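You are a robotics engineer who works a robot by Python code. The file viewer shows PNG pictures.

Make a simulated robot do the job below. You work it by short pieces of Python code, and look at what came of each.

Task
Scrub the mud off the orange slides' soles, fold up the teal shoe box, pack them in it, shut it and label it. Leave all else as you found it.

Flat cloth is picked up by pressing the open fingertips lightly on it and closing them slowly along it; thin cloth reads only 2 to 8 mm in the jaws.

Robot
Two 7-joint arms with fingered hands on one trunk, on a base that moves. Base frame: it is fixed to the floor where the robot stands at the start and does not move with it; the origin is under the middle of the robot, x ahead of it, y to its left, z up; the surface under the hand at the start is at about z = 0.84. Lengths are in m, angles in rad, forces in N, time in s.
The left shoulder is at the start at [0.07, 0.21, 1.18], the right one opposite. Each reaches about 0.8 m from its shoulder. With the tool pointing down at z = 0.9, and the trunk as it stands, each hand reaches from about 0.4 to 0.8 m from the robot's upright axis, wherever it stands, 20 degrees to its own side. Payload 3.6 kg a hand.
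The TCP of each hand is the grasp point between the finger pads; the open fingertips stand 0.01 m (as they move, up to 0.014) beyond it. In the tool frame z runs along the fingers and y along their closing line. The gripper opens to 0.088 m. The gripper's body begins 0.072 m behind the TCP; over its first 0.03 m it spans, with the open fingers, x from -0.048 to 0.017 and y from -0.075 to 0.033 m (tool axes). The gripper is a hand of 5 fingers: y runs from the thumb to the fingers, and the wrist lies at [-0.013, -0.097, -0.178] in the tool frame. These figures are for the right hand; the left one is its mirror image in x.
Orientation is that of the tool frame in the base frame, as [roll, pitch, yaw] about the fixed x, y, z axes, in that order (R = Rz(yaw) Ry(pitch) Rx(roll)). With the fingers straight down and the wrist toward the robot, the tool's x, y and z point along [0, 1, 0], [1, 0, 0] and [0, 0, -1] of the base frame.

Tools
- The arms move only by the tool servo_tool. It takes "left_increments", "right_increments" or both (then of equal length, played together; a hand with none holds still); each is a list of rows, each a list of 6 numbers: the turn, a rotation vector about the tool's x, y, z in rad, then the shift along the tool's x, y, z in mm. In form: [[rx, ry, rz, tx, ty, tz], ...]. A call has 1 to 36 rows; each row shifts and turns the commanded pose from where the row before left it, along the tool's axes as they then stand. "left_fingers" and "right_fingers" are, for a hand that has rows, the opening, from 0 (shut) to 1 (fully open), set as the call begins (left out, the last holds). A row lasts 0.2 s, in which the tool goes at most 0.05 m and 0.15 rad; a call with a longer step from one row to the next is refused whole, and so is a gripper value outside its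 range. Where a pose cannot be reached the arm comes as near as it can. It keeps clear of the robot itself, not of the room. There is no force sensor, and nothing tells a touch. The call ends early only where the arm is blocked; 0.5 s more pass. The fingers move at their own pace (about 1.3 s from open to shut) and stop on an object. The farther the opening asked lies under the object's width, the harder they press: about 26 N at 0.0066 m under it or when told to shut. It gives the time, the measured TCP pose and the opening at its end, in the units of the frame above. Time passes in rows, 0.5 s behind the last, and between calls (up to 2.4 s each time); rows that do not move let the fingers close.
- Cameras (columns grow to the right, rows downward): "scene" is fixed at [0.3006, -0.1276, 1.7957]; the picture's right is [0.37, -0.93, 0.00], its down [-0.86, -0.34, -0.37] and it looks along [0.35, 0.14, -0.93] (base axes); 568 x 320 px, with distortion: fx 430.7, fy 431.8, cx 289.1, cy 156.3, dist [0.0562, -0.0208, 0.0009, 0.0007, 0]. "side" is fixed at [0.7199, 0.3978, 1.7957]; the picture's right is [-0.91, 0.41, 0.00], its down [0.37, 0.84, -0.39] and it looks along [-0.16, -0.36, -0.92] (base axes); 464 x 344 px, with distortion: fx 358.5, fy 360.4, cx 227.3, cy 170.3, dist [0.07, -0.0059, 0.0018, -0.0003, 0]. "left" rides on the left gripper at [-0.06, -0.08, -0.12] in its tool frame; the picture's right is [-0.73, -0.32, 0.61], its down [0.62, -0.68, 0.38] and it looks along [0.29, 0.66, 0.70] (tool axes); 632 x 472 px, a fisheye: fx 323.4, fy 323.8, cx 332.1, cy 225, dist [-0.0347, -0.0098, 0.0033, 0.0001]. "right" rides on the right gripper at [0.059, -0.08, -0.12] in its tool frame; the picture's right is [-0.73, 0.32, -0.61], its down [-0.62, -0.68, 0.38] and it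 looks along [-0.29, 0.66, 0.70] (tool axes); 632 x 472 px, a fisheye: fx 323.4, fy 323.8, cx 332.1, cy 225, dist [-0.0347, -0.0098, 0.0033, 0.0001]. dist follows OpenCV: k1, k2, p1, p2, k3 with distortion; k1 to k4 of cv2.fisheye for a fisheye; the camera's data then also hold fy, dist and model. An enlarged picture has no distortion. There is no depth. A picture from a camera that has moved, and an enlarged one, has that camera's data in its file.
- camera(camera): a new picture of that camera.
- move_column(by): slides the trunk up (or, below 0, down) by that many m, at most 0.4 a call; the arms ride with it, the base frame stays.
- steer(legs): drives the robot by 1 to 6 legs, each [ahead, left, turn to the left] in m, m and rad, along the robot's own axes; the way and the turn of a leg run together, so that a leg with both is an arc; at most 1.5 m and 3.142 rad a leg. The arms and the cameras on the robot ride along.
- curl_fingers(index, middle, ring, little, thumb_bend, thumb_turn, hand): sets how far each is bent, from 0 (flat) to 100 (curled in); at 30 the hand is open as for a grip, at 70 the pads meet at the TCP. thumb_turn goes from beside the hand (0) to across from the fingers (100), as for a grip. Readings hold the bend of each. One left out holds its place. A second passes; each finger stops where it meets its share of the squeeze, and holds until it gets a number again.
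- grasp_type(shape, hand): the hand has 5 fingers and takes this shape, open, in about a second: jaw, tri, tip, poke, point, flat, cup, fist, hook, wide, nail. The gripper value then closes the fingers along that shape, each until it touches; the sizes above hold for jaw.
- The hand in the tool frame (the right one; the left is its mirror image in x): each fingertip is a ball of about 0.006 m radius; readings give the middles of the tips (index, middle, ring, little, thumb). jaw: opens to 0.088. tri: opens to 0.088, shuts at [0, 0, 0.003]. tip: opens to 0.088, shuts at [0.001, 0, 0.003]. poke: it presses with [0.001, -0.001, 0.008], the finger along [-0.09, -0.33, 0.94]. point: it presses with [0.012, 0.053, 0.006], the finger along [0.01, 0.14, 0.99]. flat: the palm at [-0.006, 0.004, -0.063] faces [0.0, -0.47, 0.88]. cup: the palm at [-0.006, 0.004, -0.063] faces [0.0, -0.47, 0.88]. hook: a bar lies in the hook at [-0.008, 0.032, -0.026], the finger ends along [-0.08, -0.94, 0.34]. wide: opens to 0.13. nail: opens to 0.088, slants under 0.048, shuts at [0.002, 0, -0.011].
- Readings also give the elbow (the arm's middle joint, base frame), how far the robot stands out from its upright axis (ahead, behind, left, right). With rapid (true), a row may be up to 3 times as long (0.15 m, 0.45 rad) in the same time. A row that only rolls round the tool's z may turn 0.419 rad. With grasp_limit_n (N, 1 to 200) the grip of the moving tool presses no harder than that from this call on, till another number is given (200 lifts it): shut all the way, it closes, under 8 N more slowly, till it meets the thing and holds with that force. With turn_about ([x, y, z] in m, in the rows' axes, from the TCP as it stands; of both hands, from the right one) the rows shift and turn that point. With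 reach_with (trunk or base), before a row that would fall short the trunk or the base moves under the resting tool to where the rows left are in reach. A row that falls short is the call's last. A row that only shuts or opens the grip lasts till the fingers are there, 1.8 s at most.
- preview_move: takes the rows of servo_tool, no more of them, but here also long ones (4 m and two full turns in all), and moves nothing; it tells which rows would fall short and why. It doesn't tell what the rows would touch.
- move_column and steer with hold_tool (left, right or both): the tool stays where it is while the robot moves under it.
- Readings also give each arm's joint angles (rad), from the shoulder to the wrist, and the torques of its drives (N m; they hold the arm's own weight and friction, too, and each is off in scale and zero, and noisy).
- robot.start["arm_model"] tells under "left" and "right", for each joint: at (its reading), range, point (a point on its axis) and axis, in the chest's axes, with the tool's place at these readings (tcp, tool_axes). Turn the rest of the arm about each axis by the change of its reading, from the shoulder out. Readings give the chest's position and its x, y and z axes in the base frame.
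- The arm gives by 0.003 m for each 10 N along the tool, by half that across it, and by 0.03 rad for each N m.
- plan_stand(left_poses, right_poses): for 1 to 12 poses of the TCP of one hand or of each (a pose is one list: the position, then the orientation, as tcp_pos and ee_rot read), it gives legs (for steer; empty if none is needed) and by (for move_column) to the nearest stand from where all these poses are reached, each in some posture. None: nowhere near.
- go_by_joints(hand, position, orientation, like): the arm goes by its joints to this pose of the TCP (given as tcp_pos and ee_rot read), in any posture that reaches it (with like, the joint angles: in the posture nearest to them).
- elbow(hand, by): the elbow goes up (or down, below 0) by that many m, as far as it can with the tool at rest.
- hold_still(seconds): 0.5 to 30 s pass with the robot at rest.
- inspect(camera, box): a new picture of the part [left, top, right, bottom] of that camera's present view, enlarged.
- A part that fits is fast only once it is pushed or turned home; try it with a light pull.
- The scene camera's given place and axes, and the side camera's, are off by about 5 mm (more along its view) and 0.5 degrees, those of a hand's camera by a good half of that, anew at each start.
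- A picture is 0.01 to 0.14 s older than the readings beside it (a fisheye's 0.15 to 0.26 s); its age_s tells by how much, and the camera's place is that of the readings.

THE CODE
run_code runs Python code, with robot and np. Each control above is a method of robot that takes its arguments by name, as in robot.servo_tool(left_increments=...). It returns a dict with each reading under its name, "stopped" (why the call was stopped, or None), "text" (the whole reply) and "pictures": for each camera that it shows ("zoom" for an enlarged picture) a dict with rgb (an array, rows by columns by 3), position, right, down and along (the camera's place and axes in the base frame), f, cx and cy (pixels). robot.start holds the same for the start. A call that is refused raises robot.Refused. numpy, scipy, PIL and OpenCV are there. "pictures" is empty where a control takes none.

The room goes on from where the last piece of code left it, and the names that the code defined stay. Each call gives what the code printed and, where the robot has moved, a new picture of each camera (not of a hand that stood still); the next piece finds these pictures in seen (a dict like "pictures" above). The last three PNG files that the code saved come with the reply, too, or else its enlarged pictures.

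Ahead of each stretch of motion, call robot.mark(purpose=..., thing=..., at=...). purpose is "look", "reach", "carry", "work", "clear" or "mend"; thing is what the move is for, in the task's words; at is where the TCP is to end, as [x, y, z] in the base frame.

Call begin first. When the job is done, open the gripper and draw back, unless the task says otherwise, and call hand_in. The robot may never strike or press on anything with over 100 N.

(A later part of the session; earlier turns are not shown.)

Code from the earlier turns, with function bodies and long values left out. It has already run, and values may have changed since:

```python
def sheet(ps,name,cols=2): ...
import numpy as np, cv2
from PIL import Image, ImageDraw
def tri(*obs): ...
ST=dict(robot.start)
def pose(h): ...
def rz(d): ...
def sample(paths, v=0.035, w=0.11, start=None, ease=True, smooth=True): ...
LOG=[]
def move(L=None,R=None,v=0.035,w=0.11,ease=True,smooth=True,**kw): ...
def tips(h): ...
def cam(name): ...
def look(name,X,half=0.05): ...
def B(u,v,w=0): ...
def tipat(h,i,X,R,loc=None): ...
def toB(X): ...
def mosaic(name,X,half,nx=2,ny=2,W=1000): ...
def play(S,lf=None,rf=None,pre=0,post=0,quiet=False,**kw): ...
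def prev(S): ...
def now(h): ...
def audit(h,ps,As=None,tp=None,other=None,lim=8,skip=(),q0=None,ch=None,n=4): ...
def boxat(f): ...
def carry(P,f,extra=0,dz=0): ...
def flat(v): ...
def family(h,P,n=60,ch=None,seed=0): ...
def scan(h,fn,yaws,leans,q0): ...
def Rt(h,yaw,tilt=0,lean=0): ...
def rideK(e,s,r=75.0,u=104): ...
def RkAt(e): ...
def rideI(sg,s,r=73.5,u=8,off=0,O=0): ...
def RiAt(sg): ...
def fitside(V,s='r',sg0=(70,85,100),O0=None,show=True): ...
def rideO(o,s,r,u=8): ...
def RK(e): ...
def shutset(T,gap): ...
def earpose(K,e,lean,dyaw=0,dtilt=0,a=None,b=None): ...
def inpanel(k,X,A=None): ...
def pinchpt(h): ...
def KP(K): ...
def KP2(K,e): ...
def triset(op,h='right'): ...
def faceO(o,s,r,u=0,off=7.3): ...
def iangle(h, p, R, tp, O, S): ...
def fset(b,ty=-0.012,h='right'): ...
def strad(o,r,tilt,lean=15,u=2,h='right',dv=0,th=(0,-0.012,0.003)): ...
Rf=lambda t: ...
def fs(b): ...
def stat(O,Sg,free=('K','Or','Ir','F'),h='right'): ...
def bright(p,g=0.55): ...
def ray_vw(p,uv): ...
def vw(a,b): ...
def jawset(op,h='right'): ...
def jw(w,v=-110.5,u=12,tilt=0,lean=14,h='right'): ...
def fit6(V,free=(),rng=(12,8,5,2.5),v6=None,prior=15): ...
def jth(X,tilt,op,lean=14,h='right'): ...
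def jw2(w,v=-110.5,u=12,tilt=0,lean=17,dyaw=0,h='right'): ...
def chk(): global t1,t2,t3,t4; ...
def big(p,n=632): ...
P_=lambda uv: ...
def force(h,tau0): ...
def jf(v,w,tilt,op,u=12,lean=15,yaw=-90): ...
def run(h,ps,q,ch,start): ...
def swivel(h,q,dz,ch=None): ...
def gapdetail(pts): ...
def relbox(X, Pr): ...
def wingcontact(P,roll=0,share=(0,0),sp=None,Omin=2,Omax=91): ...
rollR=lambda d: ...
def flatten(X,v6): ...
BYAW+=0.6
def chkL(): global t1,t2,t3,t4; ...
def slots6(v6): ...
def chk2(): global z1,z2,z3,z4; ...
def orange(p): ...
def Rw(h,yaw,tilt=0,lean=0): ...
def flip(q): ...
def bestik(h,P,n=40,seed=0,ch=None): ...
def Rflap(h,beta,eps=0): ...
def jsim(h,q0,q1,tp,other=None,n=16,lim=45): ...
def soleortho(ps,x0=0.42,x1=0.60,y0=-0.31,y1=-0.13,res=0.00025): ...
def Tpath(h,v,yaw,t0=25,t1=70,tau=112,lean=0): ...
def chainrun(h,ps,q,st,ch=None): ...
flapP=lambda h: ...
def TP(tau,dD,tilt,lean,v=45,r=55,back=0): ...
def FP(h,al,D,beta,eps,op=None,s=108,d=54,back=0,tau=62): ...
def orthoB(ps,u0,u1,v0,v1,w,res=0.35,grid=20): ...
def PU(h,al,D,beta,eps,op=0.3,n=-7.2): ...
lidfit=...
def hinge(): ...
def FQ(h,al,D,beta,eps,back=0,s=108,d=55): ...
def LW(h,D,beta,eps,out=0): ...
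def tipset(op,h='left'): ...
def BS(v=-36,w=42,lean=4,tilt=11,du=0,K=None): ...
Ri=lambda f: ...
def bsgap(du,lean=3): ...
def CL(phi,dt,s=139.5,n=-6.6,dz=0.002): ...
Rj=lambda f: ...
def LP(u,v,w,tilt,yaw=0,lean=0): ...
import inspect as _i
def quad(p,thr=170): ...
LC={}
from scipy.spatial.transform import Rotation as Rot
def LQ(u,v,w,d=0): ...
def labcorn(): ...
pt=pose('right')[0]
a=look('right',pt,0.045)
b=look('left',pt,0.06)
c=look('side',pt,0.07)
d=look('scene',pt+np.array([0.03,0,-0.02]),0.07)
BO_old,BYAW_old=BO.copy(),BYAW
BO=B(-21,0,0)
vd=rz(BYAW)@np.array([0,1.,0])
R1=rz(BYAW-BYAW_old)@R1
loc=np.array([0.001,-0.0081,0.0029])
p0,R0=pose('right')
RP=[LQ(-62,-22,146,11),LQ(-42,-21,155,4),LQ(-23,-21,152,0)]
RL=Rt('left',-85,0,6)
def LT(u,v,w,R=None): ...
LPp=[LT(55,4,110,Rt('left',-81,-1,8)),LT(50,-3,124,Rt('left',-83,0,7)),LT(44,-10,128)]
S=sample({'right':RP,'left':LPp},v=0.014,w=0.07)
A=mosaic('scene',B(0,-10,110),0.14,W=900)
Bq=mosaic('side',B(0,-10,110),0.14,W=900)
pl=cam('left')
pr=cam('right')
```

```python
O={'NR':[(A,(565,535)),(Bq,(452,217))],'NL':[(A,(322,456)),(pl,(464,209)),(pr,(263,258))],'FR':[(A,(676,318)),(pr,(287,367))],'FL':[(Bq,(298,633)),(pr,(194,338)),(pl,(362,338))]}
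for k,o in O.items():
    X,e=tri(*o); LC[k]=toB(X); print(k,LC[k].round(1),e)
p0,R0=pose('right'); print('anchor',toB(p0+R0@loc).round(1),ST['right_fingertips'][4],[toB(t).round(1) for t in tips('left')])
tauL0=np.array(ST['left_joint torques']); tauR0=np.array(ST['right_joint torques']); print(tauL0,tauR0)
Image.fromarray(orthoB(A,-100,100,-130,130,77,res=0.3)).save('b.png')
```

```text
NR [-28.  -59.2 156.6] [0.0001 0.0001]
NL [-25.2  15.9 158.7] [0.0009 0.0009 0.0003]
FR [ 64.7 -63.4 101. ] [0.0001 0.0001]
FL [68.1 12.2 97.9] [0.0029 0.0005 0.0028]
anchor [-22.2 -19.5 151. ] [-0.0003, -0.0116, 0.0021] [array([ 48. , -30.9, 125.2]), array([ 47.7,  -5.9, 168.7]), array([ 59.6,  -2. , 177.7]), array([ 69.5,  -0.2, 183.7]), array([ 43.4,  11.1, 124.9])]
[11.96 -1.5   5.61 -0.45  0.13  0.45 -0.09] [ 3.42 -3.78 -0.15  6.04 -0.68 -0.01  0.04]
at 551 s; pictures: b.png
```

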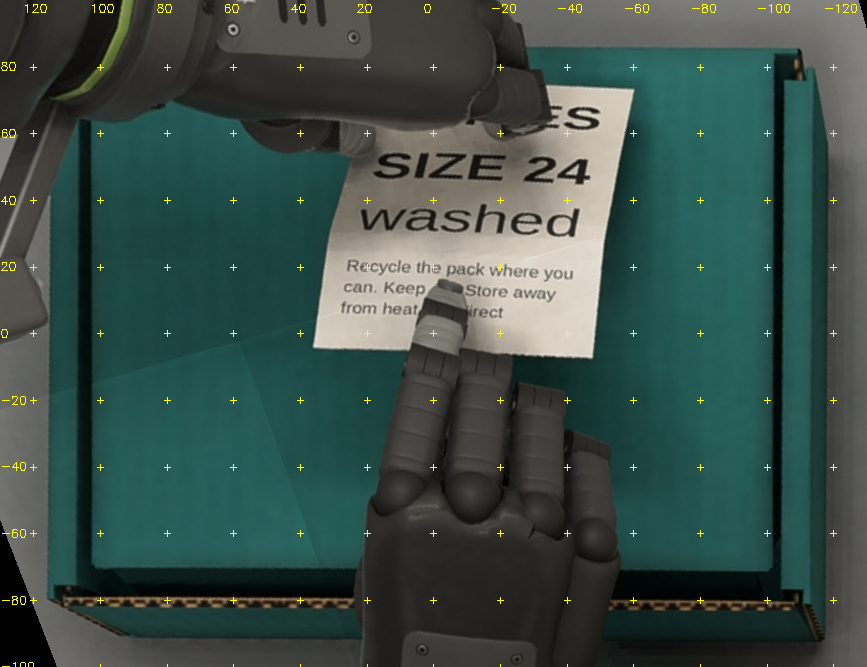

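```python
BO=B(1.3,0,0)
R1=rz(2.3)@R1
arc=[LQ(-29,-20,138),LQ(-29.3,-20,128),LQ(-36,-20,113,4),LQ(-39.5,-20,97,9)]
HL=[LT(41,-14,126),LT(39,-18,120),LT(38,-21,110),LT(38,-21,96)]
S=sample({'right':arc,'left':HL},v=0.011,w=0.06)
print(audit('right',S['right'][-2:],tp=np.array(ST['right_fingertips']),lim=12))
if prev(S):
    robot.mark(purpose='carry',thing='label',at=[float(x) for x in arc[-1][0]])
    play(S)
tauL0=np.array(ST['left_joint torques']); tauR0=np.array(ST['right_joint torques'])
A=mosaic('scene',B(0,-10,90),0.14,W=900); pl=cam('left'); pr=cam('right')
sheet([pl,pr],'a.png'); Image.fromarray(orthoB(A,-100,100,-130,130,77,res=0.3)).save('b.png')
print([toB(t).round(1) for t in tips('left')])
```

```text
0 [-38. -22. 109.] e0.000 m0.33 [-1.8 -1.1  1.8] thumb2/D:8.5 thumb3/D:9.5
1 [-39. -22. 105.] e0.000 m0.35 [-1.8 -1.1  1.8] thumb2/D:4.6 thumb3/D:5.6 thumb2/T:9.1
[-0.177   0.0353 -0.9319  1.7578 -1.8299 -1.0654  1.8071]
7 rows; every row is in reach
right tcp [0.4792 0.0452 0.9581] off mm [ 1.3  1.2 -1.3] rot [-0.001  0.001 -0.005] open 0.0118 q [-0.13  0.06 -0.99  1.75 -1.78 -1.13  1.79] elbow [0.155, -0.2422, 0.9666] gap 0.34
left tcp [0.5547 0.0545 0.9513] off mm [ 1.7  1.4 -2.2] rot [-0.008 -0.006  0.013] open 0.0294 q [ 1.55  0.56 -2.02  1.7   1.78 -0.48 -0.6 ] elbow [0.3634, 0.3565, 1.2562] gap 0.11
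[array([ 41.5, -40.7,  93.6]), array([ 41.3, -15.8, 137.1]), array([ 53.1, -11.8, 146.1]), array([ 63. , -10.6, 149.9]), array([37. ,  1.2, 93.3])]
at 554 s; pictures: scene, right, left, side, a.png, b.png
```

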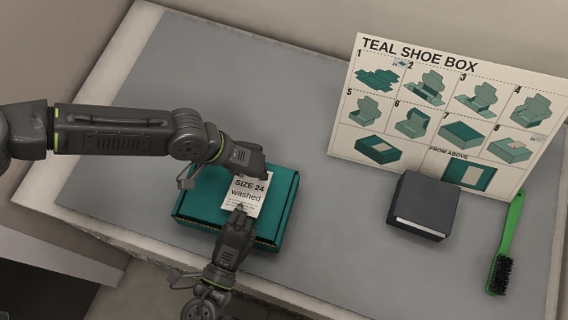

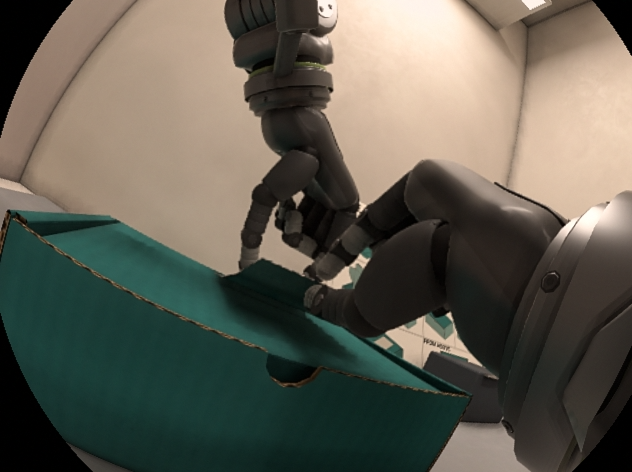

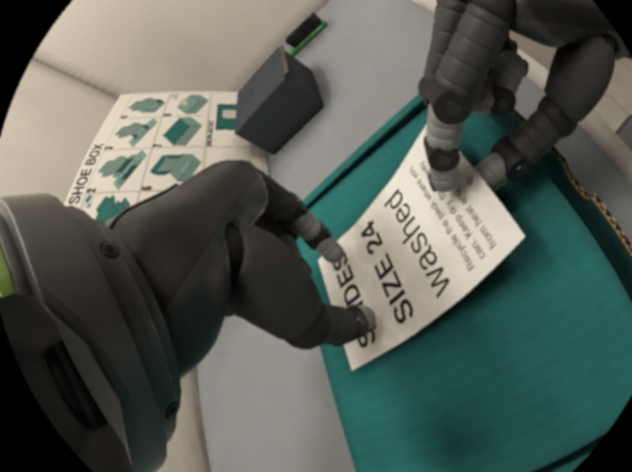

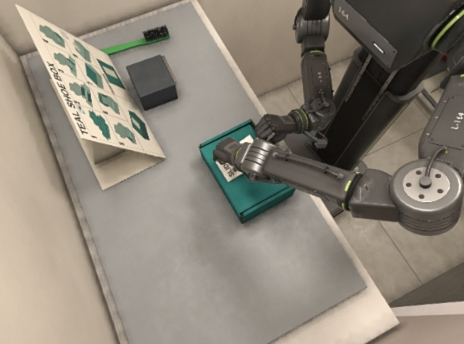

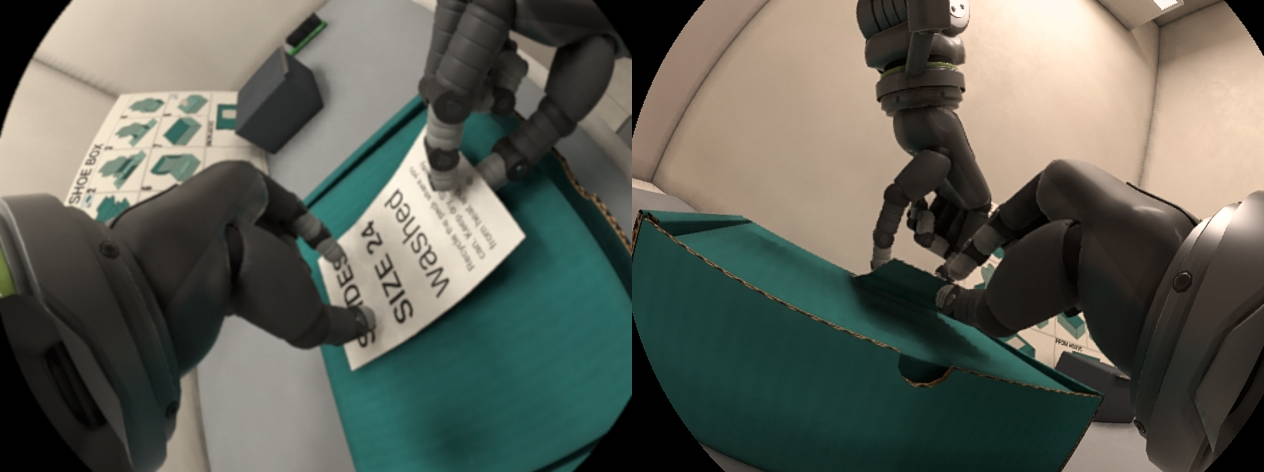

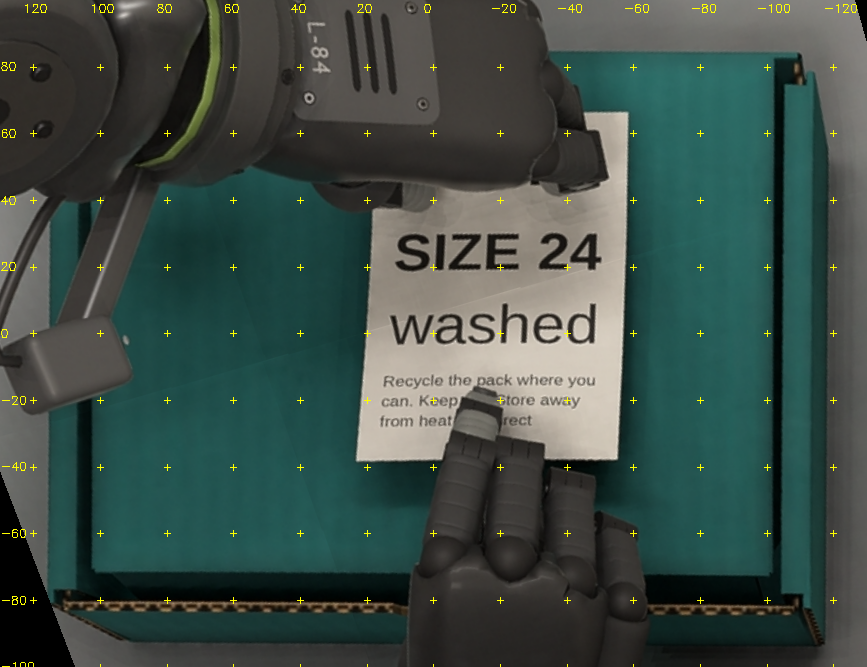

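```python
RP=[LQ(-45.5,-20.5,97,9),LQ(-45.5,-20.5,97,9.01)]
HL=[LT(38,-22,91),LT(38,-22,78)]
S=sample({'right':RP,'left':HL},v=0.005,w=0.06)
robot.mark(purpose='work',thing='label',at=[float(x) for x in HL[-1][0]])
play(S,post=1)
print('F left',force('left',tauL0),'F right',force('right',tauR0))
print([toB(t).round(1) for t in tips('left')])
A=mosaic('scene',B(0,-10,90),0.14,W=900); pl=cam('left'); pr=cam('right')
sheet([pl,pr],'a.png'); Image.fromarray(orthoB(A,-100,100,-130,130,77,res=0.3)).save('b.png')
```

```text
right tcp [0.4724 0.0452 0.9589] off mm [ 0.5  2.3 -0.5] rot [ 0.    -0.001 -0.005] open 0.0116 q [-0.14  0.07 -1.    1.76 -1.78 -1.14  1.79] elbow [0.1506, -0.2434, 0.9704] gap 0.34
left tcp [0.5551 0.0526 0.9389] off mm [2.  0.5 3.4] rot [-0.007 -0.006  0.014] open 0.0303 q [ 1.52  0.55 -2.02  1.67  1.76 -0.48 -0.61] elbow [0.366, 0.3515, 1.2489] gap 0.12
F left [-2.9  2.5 14.4] F right [0.2 0.6 0.4]
[array([ 41.7, -42.6,  81.2]), array([ 41.5, -17.7, 124.7]), array([ 53.3, -13.7, 133.7]), array([ 63.2, -12.6, 137.5]), array([36.8, -0.3, 82.5])]
at 555 s; pictures: scene, right, left, side, a.png, b.png
```

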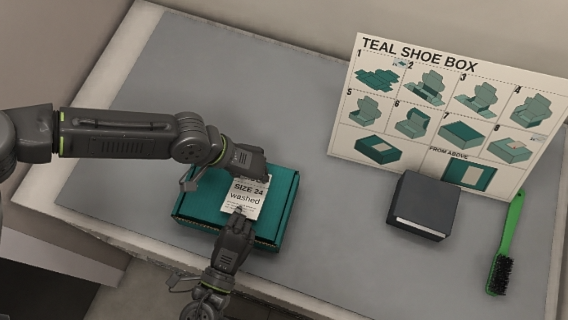

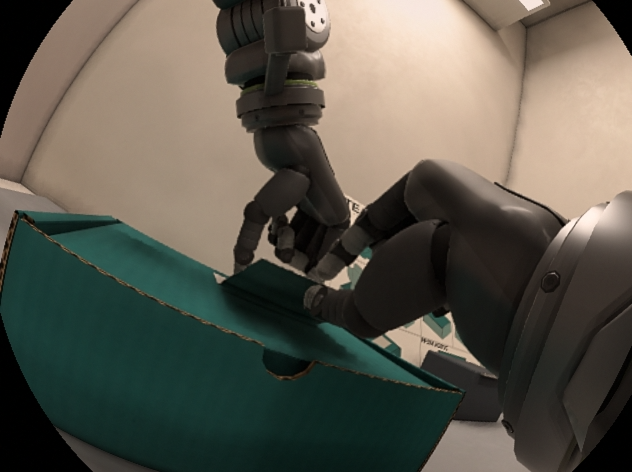

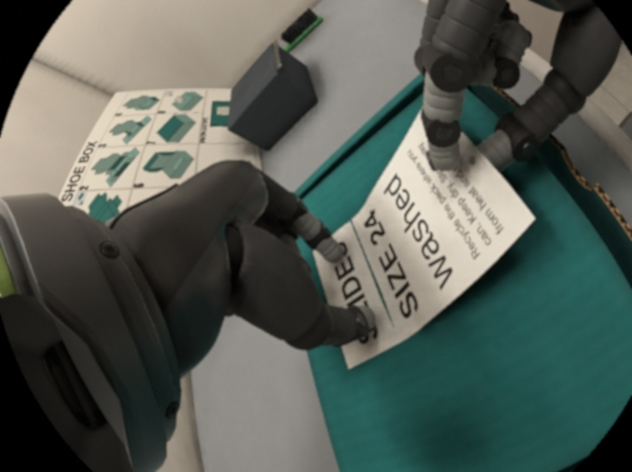

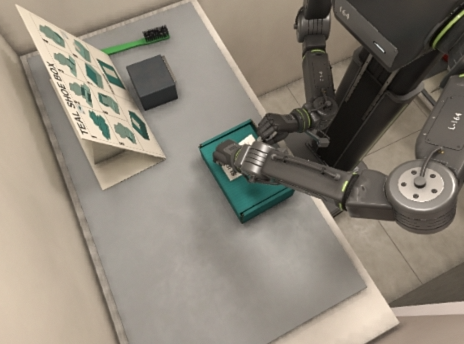

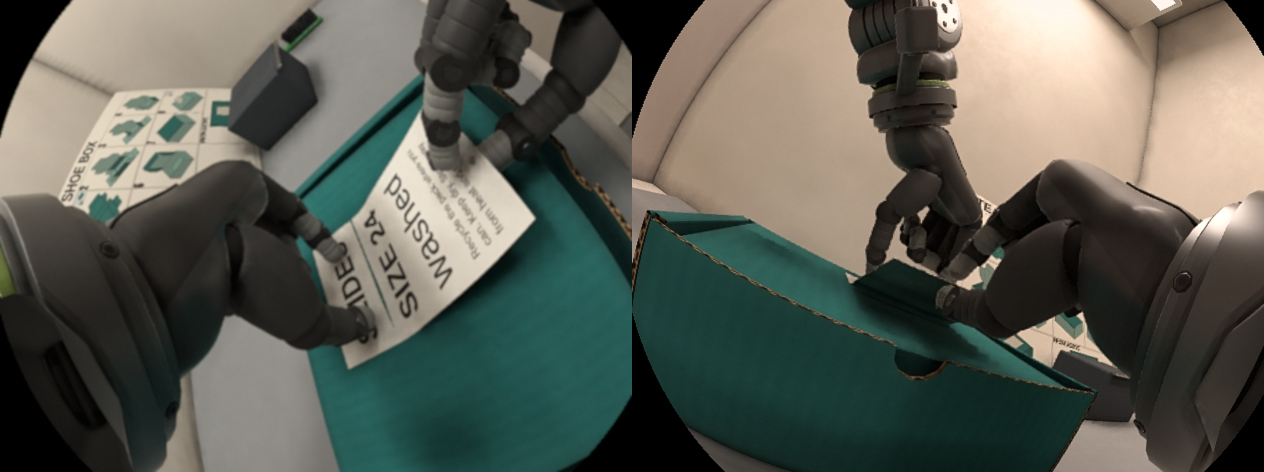

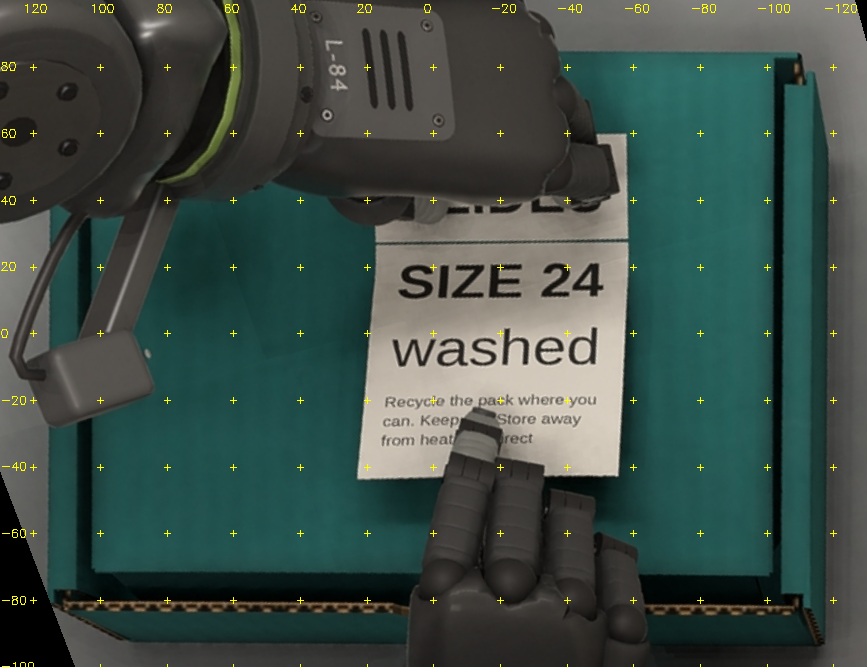

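```python
a=look('left',B(20,-15,78),0.05); b=look('right',B(-5,0,82),0.05); c=look('scene',B(15,-21,78),0.05)
sheet([a,b],'a.png'); Image.fromarray(c['rgb']).save('b.png')
```

```text
at 555 s; pictures: a.png, b.png
```

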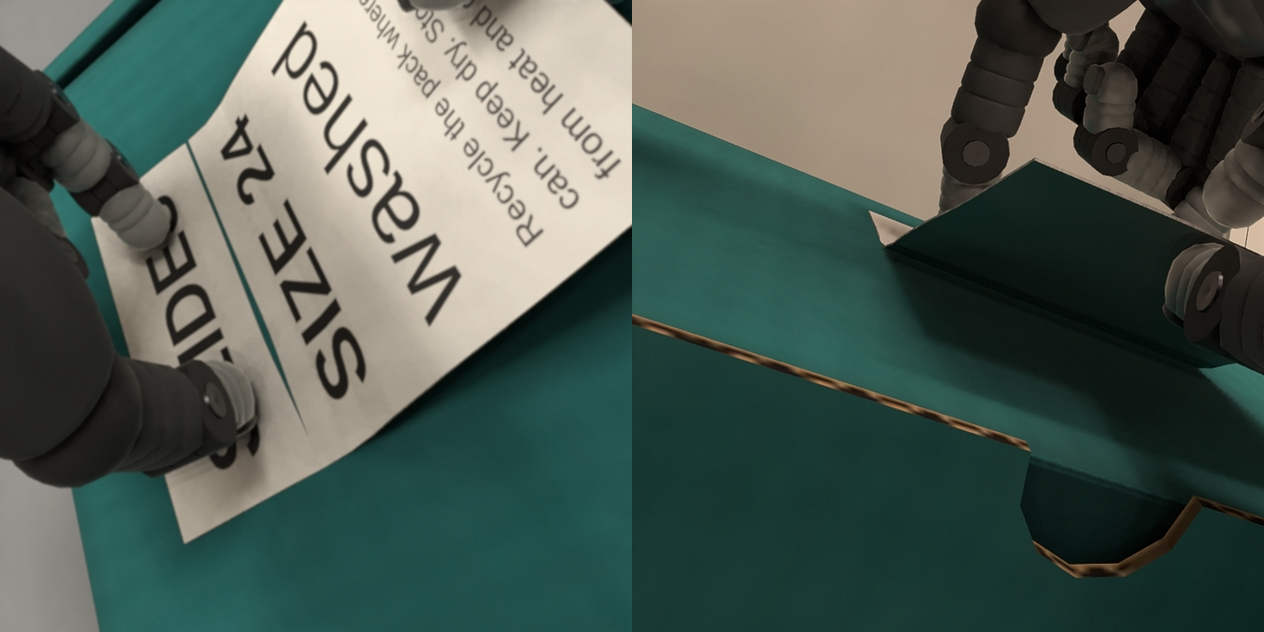

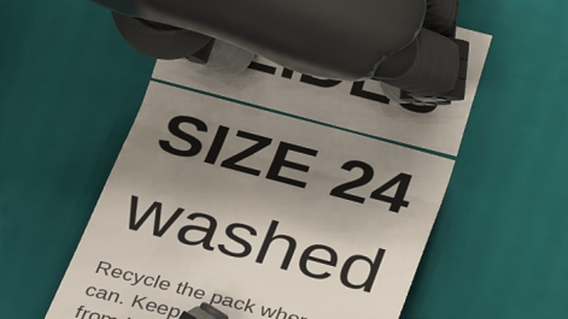

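```python
RP=[LQ(-45.5,-20.5,97,9.02),LQ(-45,-20.5,96.5,11),LQ(-44,-20.5,95.5,14),LQ(-43,-20.5,95,16)]
HL=[LT(33,-22,92),LT(14,-22,97),LT(2,-22,91),LT(2,-22,77)]
S=sample({'right':RP,'left':HL},v=0.009,w=0.06)
if prev(S):
    robot.mark(purpose='work',thing='label',at=[float(x) for x in HL[-1][0]])
    play(S,post=1)
print('F left',force('left',tauL0),'F right',force('right',tauR0))
print([toB(t).round(1) for t in tips('left')],ST['right_fingertips'][4])
A=mosaic('scene',B(0,-10,90),0.14,W=900); pl=cam('left'); pr=cam('right')
a=look('left',B(-20,-15,85),0.05); b=look('right',B(-30,-10,88),0.05)
sheet([a,b],'a.png'); Image.fromarray(orthoB(A,-100,100,-130,130,77,res=0.3)).save('b.png')
```

```text
8 rows; every row is in reach
right tcp [0.4758 0.0439 0.9578] off mm [0.4 0.6 0.6] rot [-0.003 -0.003 -0.005] open 0.0101 q [-0.17  0.04 -0.96  1.81 -1.66 -1.09  1.66] elbow [0.1418, -0.2342, 0.9738] gap 0.35
left tcp [0.5184 0.0473 0.937 ] off mm [ 1.1 -1.   2.5] rot [-0.006 -0.007  0.004] open 0.0256 q [ 1.56  0.56 -2.11  1.81  1.57 -0.39 -0.39] elbow [0.3624, 0.3546, 1.2629] gap 0.11
F left [ 0.9 -1.9 12.7] F right [ 0.3 -1.7  0.7]
[array([  2.4, -36.5,  80.4]), array([  3.8, -19.9, 123.4]), array([ 16.3, -15.3, 131.8]), array([ 25.5, -12.9, 136.8]), array([ 0.6, -9.6, 80.4])] [0.0005, -0.0105, 0.0026]
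at 558 s; pictures: scene, right, left, side, a.png, b.png
```

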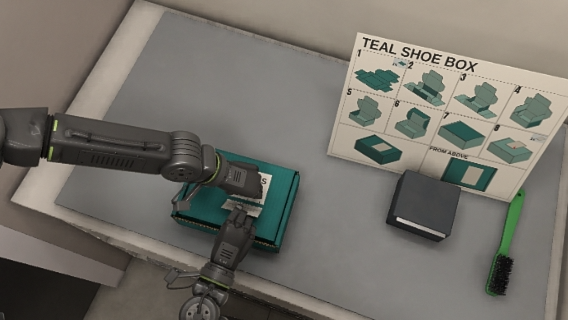

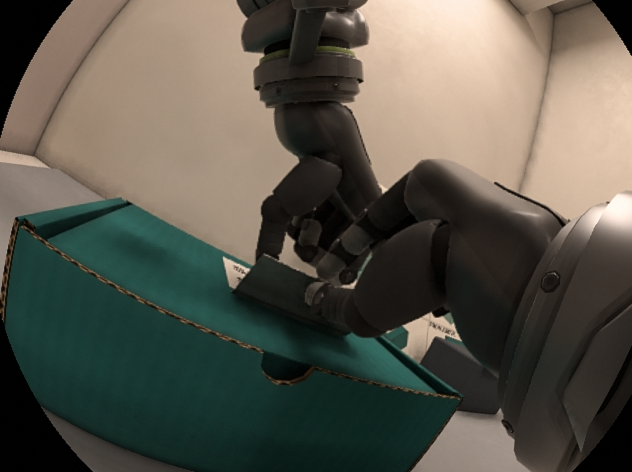

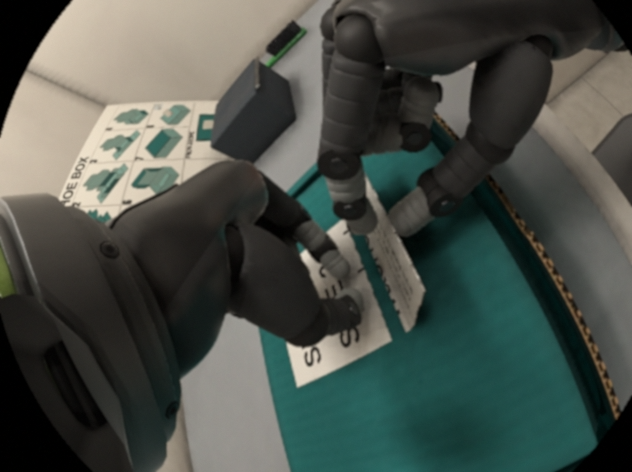

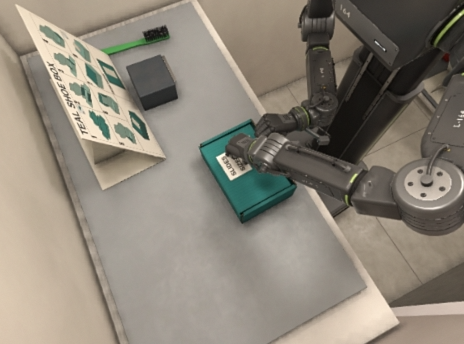

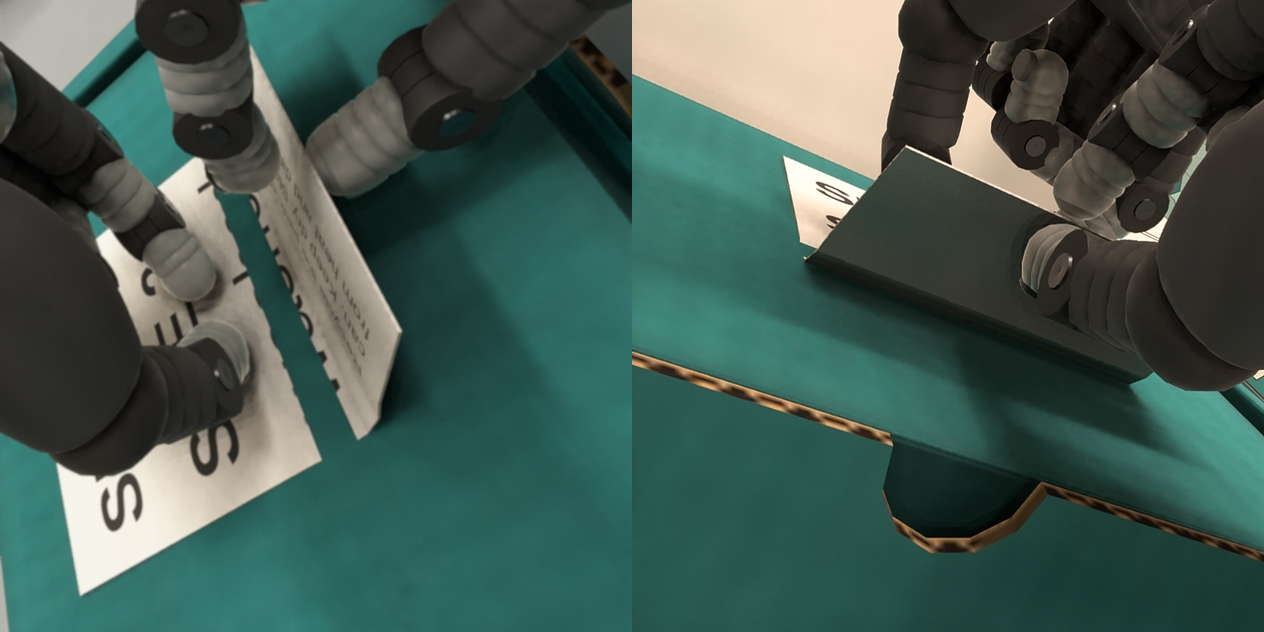

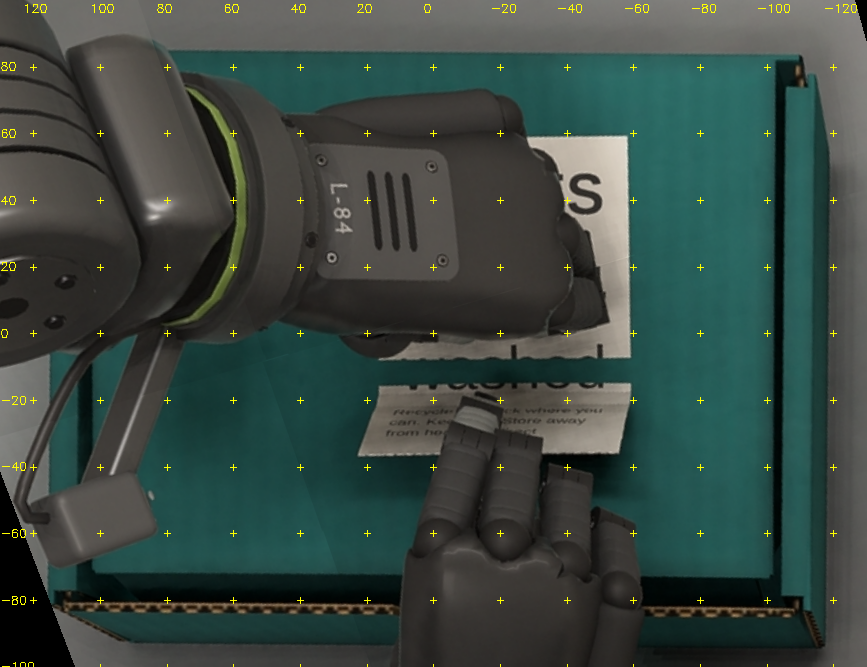

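```python
RP=[LQ(-49,-20.5,98,16)]
S=sample({'right':RP},v=0.002,w=0.06)
robot.mark(purpose='clear',thing='label',at=[float(x) for x in RP[-1][0]])
play(S,rf=0.3)
print('F left',force('left',tauL0),'F right',force('right',tauR0))
print([toB(t).round(1) for t in tips('right')],ST['right_fingertips'][4])
A=mosaic('scene',B(0,-10,90),0.14,W=900)
a=look('left',B(-25,-15,85),0.05); b=look('right',B(-35,-10,88),0.05)
sheet([a,b],'a.png'); Image.fromarray(orthoB(A,-100,100,-130,130,77,res=0.3)).save('b.png')
```

```text
right tcp [0.4686 0.045  0.9613] off mm [-0.8  2.4  1.1] rot [-0.003 -0.003 -0.005] open 0.0248 q [-0.18  0.04 -0.96  1.83 -1.66 -1.09  1.66] elbow [0.139, -0.2373, 0.9754] gap 0.34
F left [-1.2  2.1 15.8] F right [-0.5 -1.6 -0.6]
[array([-34.5, -24.8, 120. ]), array([-83.6, -28.2, 124.6]), array([-91.9, -41.5, 124.7]), array([-97.3, -49.6, 124.1]), array([-57.1, -16.2,  89.1])] [-0.0002, -0.0199, 0.0025]
at 560 s; pictures: scene, right, left, side, a.png, b.png
```

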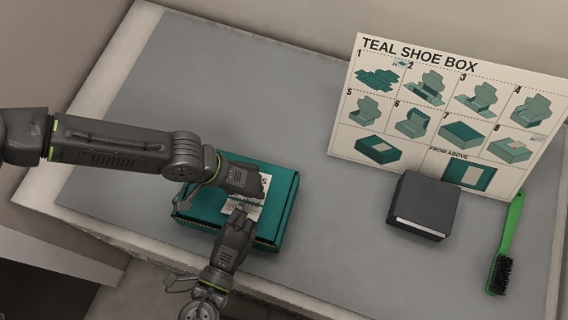

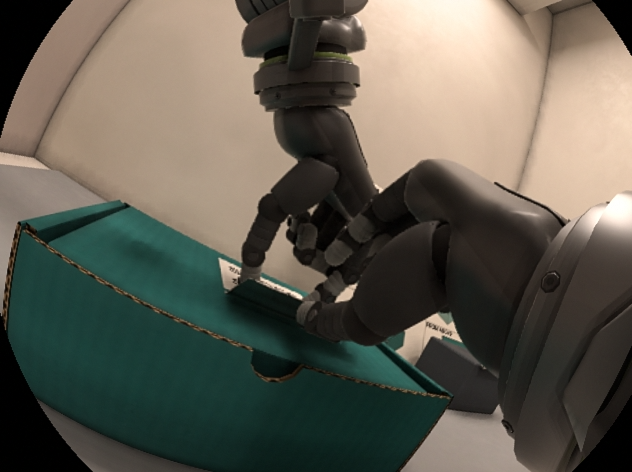

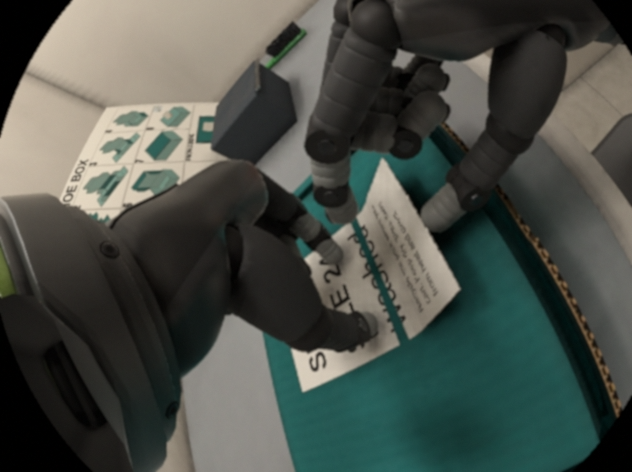

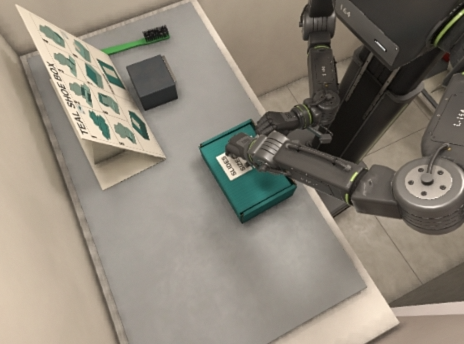

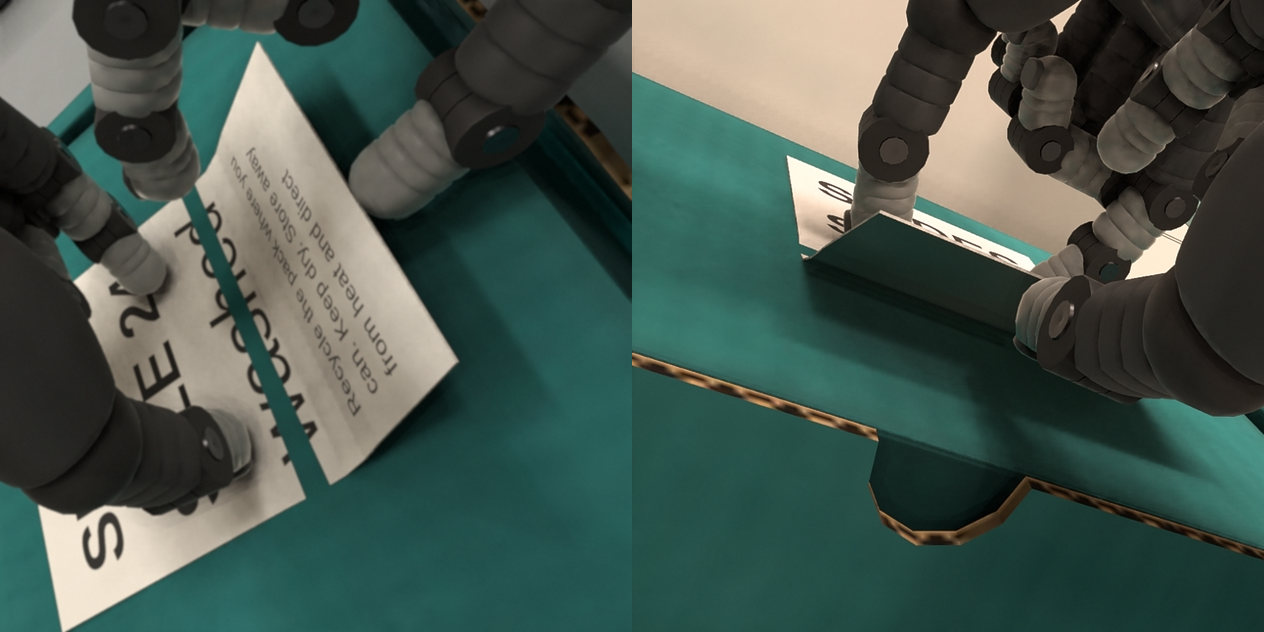

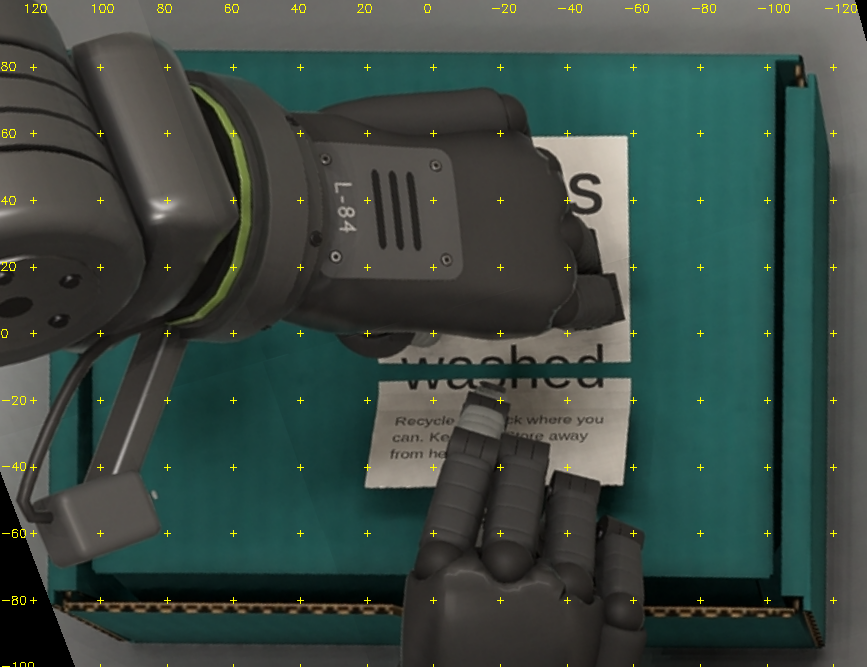

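```python
Rs=Rot.from_rotvec(vd*np.radians(24)).as_matrix()@R1
def RT(u,v,w,R=None): return tipat('right',0,B(u,v,w),Rs if R is None else R,[0,0,0.003])
out=[LQ(-70,-21,101,18),LQ(-100,-24,100,22)]
out2=[RT(-113,-28,85),RT(-106,-30,62),RT(-93,-30,56)]
S1=sample({'right':out+out2},v=0.012,w=0.08)
prev(S1)
print(audit('right',S1['right'][:7],tp=tipset(0.3,'right'),lim=8)); print(audit('right',S1['right'][6:],tp=tipset(0.05,'right'),lim=8))
S=sample({'right':out},v=0.011,w=0.08)
robot.mark(purpose='clear',thing='label',at=[float(x) for x in out[-1][0]])
play(S)
A=mosaic('scene',B(0,-10,90),0.14,W=900)
a=look('left',B(-25,-15,85),0.06); b=look('right',B(-35,-10,88),0.06)
sheet([a,b],'a.png'); Image.fromarray(orthoB(A,-100,100,-130,130,77,res=0.3)).save('b.png')
```

```text
11 rows; every row is in reach
0 [-54. -23. 107.] e0.000 m0.37 [-1.7 -1.   1.6] thumb3/D:3.9 thumb3/T:6.4 thumb2/D:6.9 thumb2/T:7.4
1 [-65. -23. 108.] e0.000 m0.37 [-1.7 -1.   1.6] thumb3/D:5.7 thumb3/T:6.7
2 [-77. -24. 108.] e0.000 m0.38 [-1.7 -1.   1.6] 
3 [-89. -25. 108.] e0.000 m0.37 [-1.7 -1.   1.6] 
4 [-100.  -26.  107.] e0.000 m0.37 [-1.7 -1.   1.5] 
5 [-110.  -27.   99.] e0.000 m0.36 [-1.7 -1.   1.6] 
6 [-116.  -27.   88.] e0.000 m0.36 [-1.7 -1.1  1.6] 
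[-0.4135  0.0296 -0.9554  1.9356 -1.7065 -1.0532  1.5915]
0 [-116.  -27.   88.] e0.000 m0.35 [-1.7 -1.1  1.6] 
1 [-114.  -28.   77.] e0.000 m0.36 [-1.7 -1.1  1.6] 
2 [-110.  -29.   65.] e0.000 m0.36 [-1.7 -1.1  1.7] 
3 [-101.  -30.   59.] e0.000 m0.37 [-1.7 -1.   1.7] index3/F:5.6 index2/F:6.7
4 [-96. -30.  58.] e0.000 m0.37 [-1.7 -1.   1.7] index3/F:-0.1 index2/F:0.8 index3/T:6.7
[-0.3515  0.0311 -0.9166  1.8242 -1.6883 -1.04    1.6803]
right tcp [0.4203 0.0354 0.9617] off mm [ 0.4  1.5 -0.2] rot [ 0.002  0.001 -0.003] open 0.0248 q [-0.31  0.06 -1.01  1.96 -1.64 -1.12  1.54] elbow [0.0978, -0.2514, 0.9846] gap 0.33
at 563 s; pictures: scene, right, side, a.png, b.png
```

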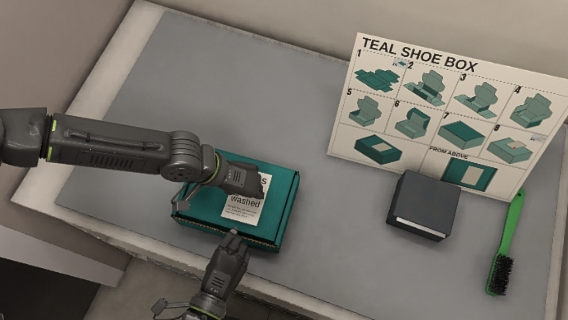

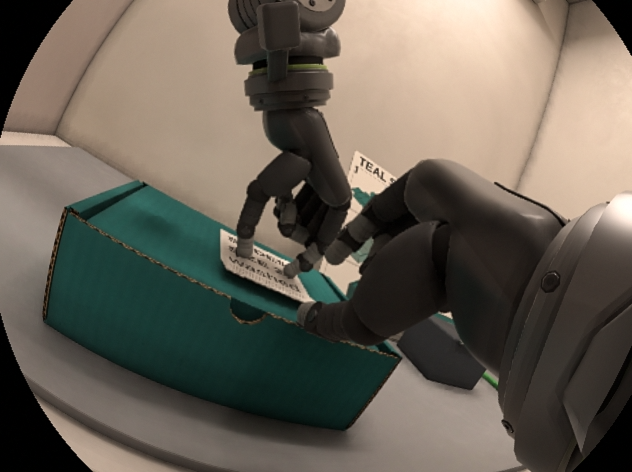

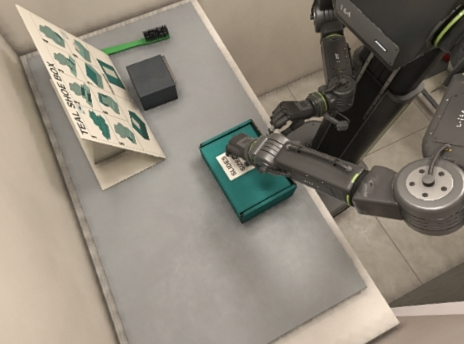

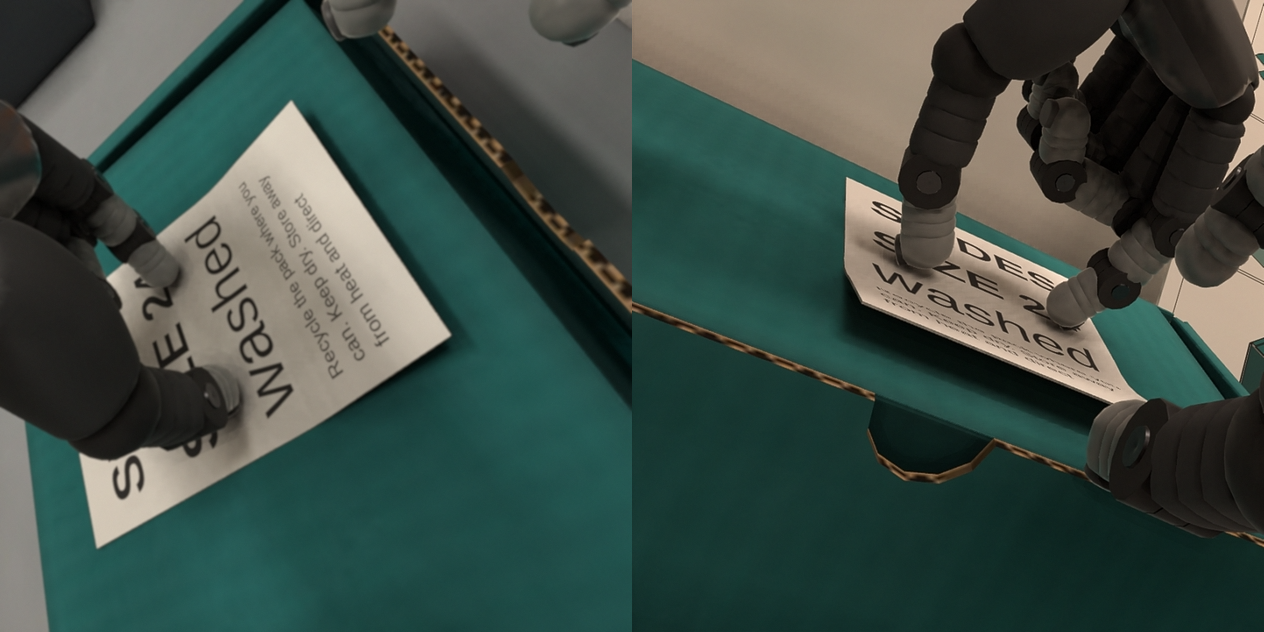

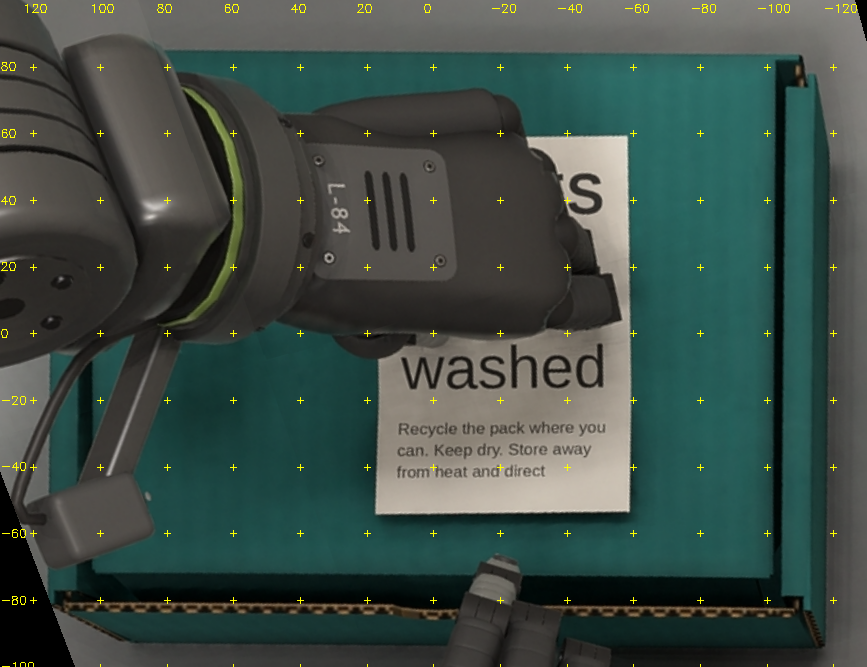

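```python
out2=[RT(-113,-28,85),RT(-106,-30,62),RT(-93.5,-30,56)]
HL=[LT(8,-22,91),LT(36,-22,95),LT(52,-21.5,89)]
S=sample({'right':out2,'left':HL},v=0.014,w=0.08)
if prev(S):
    robot.mark(purpose='reach',thing='label',at=[float(x) for x in HL[-1][0]])
    play(S,rf=0.05,lf=0.1,pre=0)
    tauL0=np.array(ST['left_joint torques']); tauR0=np.array(ST['right_joint torques'])
    def wc(u): return 78.6+0.036*u
    HL=[LT(52,-21.5,wc(52)),LT(48,-21.5,wc(48)),LT(22,-21.5,wc(22))]
    robot.mark(purpose='work',thing='label',at=[float(x) for x in LT(-49,-21.5,wc(-49))[0]])
    play(sample({'left':HL},v=0.008,w=0.08,smooth=False))
print('F left',force('left',tauL0),'F right',force('right',tauR0))
print([toB(t).round(1) for t in tips('left')],[toB(t).round(1) for t in tips('right')])
A=mosaic('scene',B(0,-10,90),0.14,W=900)
sheet([cam('left'),cam('right')],'a.png'); Image.fromarray(orthoB(A,-100,100,-130,130,77,res=0.3)).save('b.png')
```

```text
7 rows; every row is in reach
right tcp [0.4213 0.0325 0.912 ] off mm [-0.3  1.7 -0.3] rot [ 0.004  0.001 -0.001] open 0.0032 q [-0.3   0.08 -0.99  1.85 -1.64 -1.13  1.66] elbow [0.1055, -0.2518, 0.9782] gap 0.33
left tcp [0.5689 0.055  0.9434] off mm [ 1.9  1.  -3.1] rot [-0.008 -0.005  0.004] open 0.0068 q [ 1.51  0.53 -1.98  1.62  1.84 -0.52 -0.7 ] elbow [0.3642, 0.3453, 1.2474] gap 0.12
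left tcp [0.5405 0.0516 0.9381] off mm [3.3 0.7 1.2] rot [-0.012 -0.01   0.007] open 0.0115 q [ 1.56  0.56 -2.08  1.74  1.72 -0.42 -0.55] elbow [0.3651, 0.3513, 1.2572] gap 0.12
F left [ 1.5  2.2 11.6] F right [0.6 0.9 0.4]
[array([ 24.4, -31.9,  80.1]), array([ 26.5, -17.5, 123.7]), array([ 39.4, -13.1, 132.2]), array([ 48.7, -10.9, 137.6]), array([ 21. , -10.6,  82. ])] [array([-88.1, -28.7,  60.2]), array([-129.1,  -35.9,   79.9]), array([-136.2,  -48.8,   79.5]), array([-142.8,  -58.6,   81.3]), array([-100.2,  -25.4,   49.2])]
at 568 s; pictures: scene, right, left, side, a.png, b.png
```

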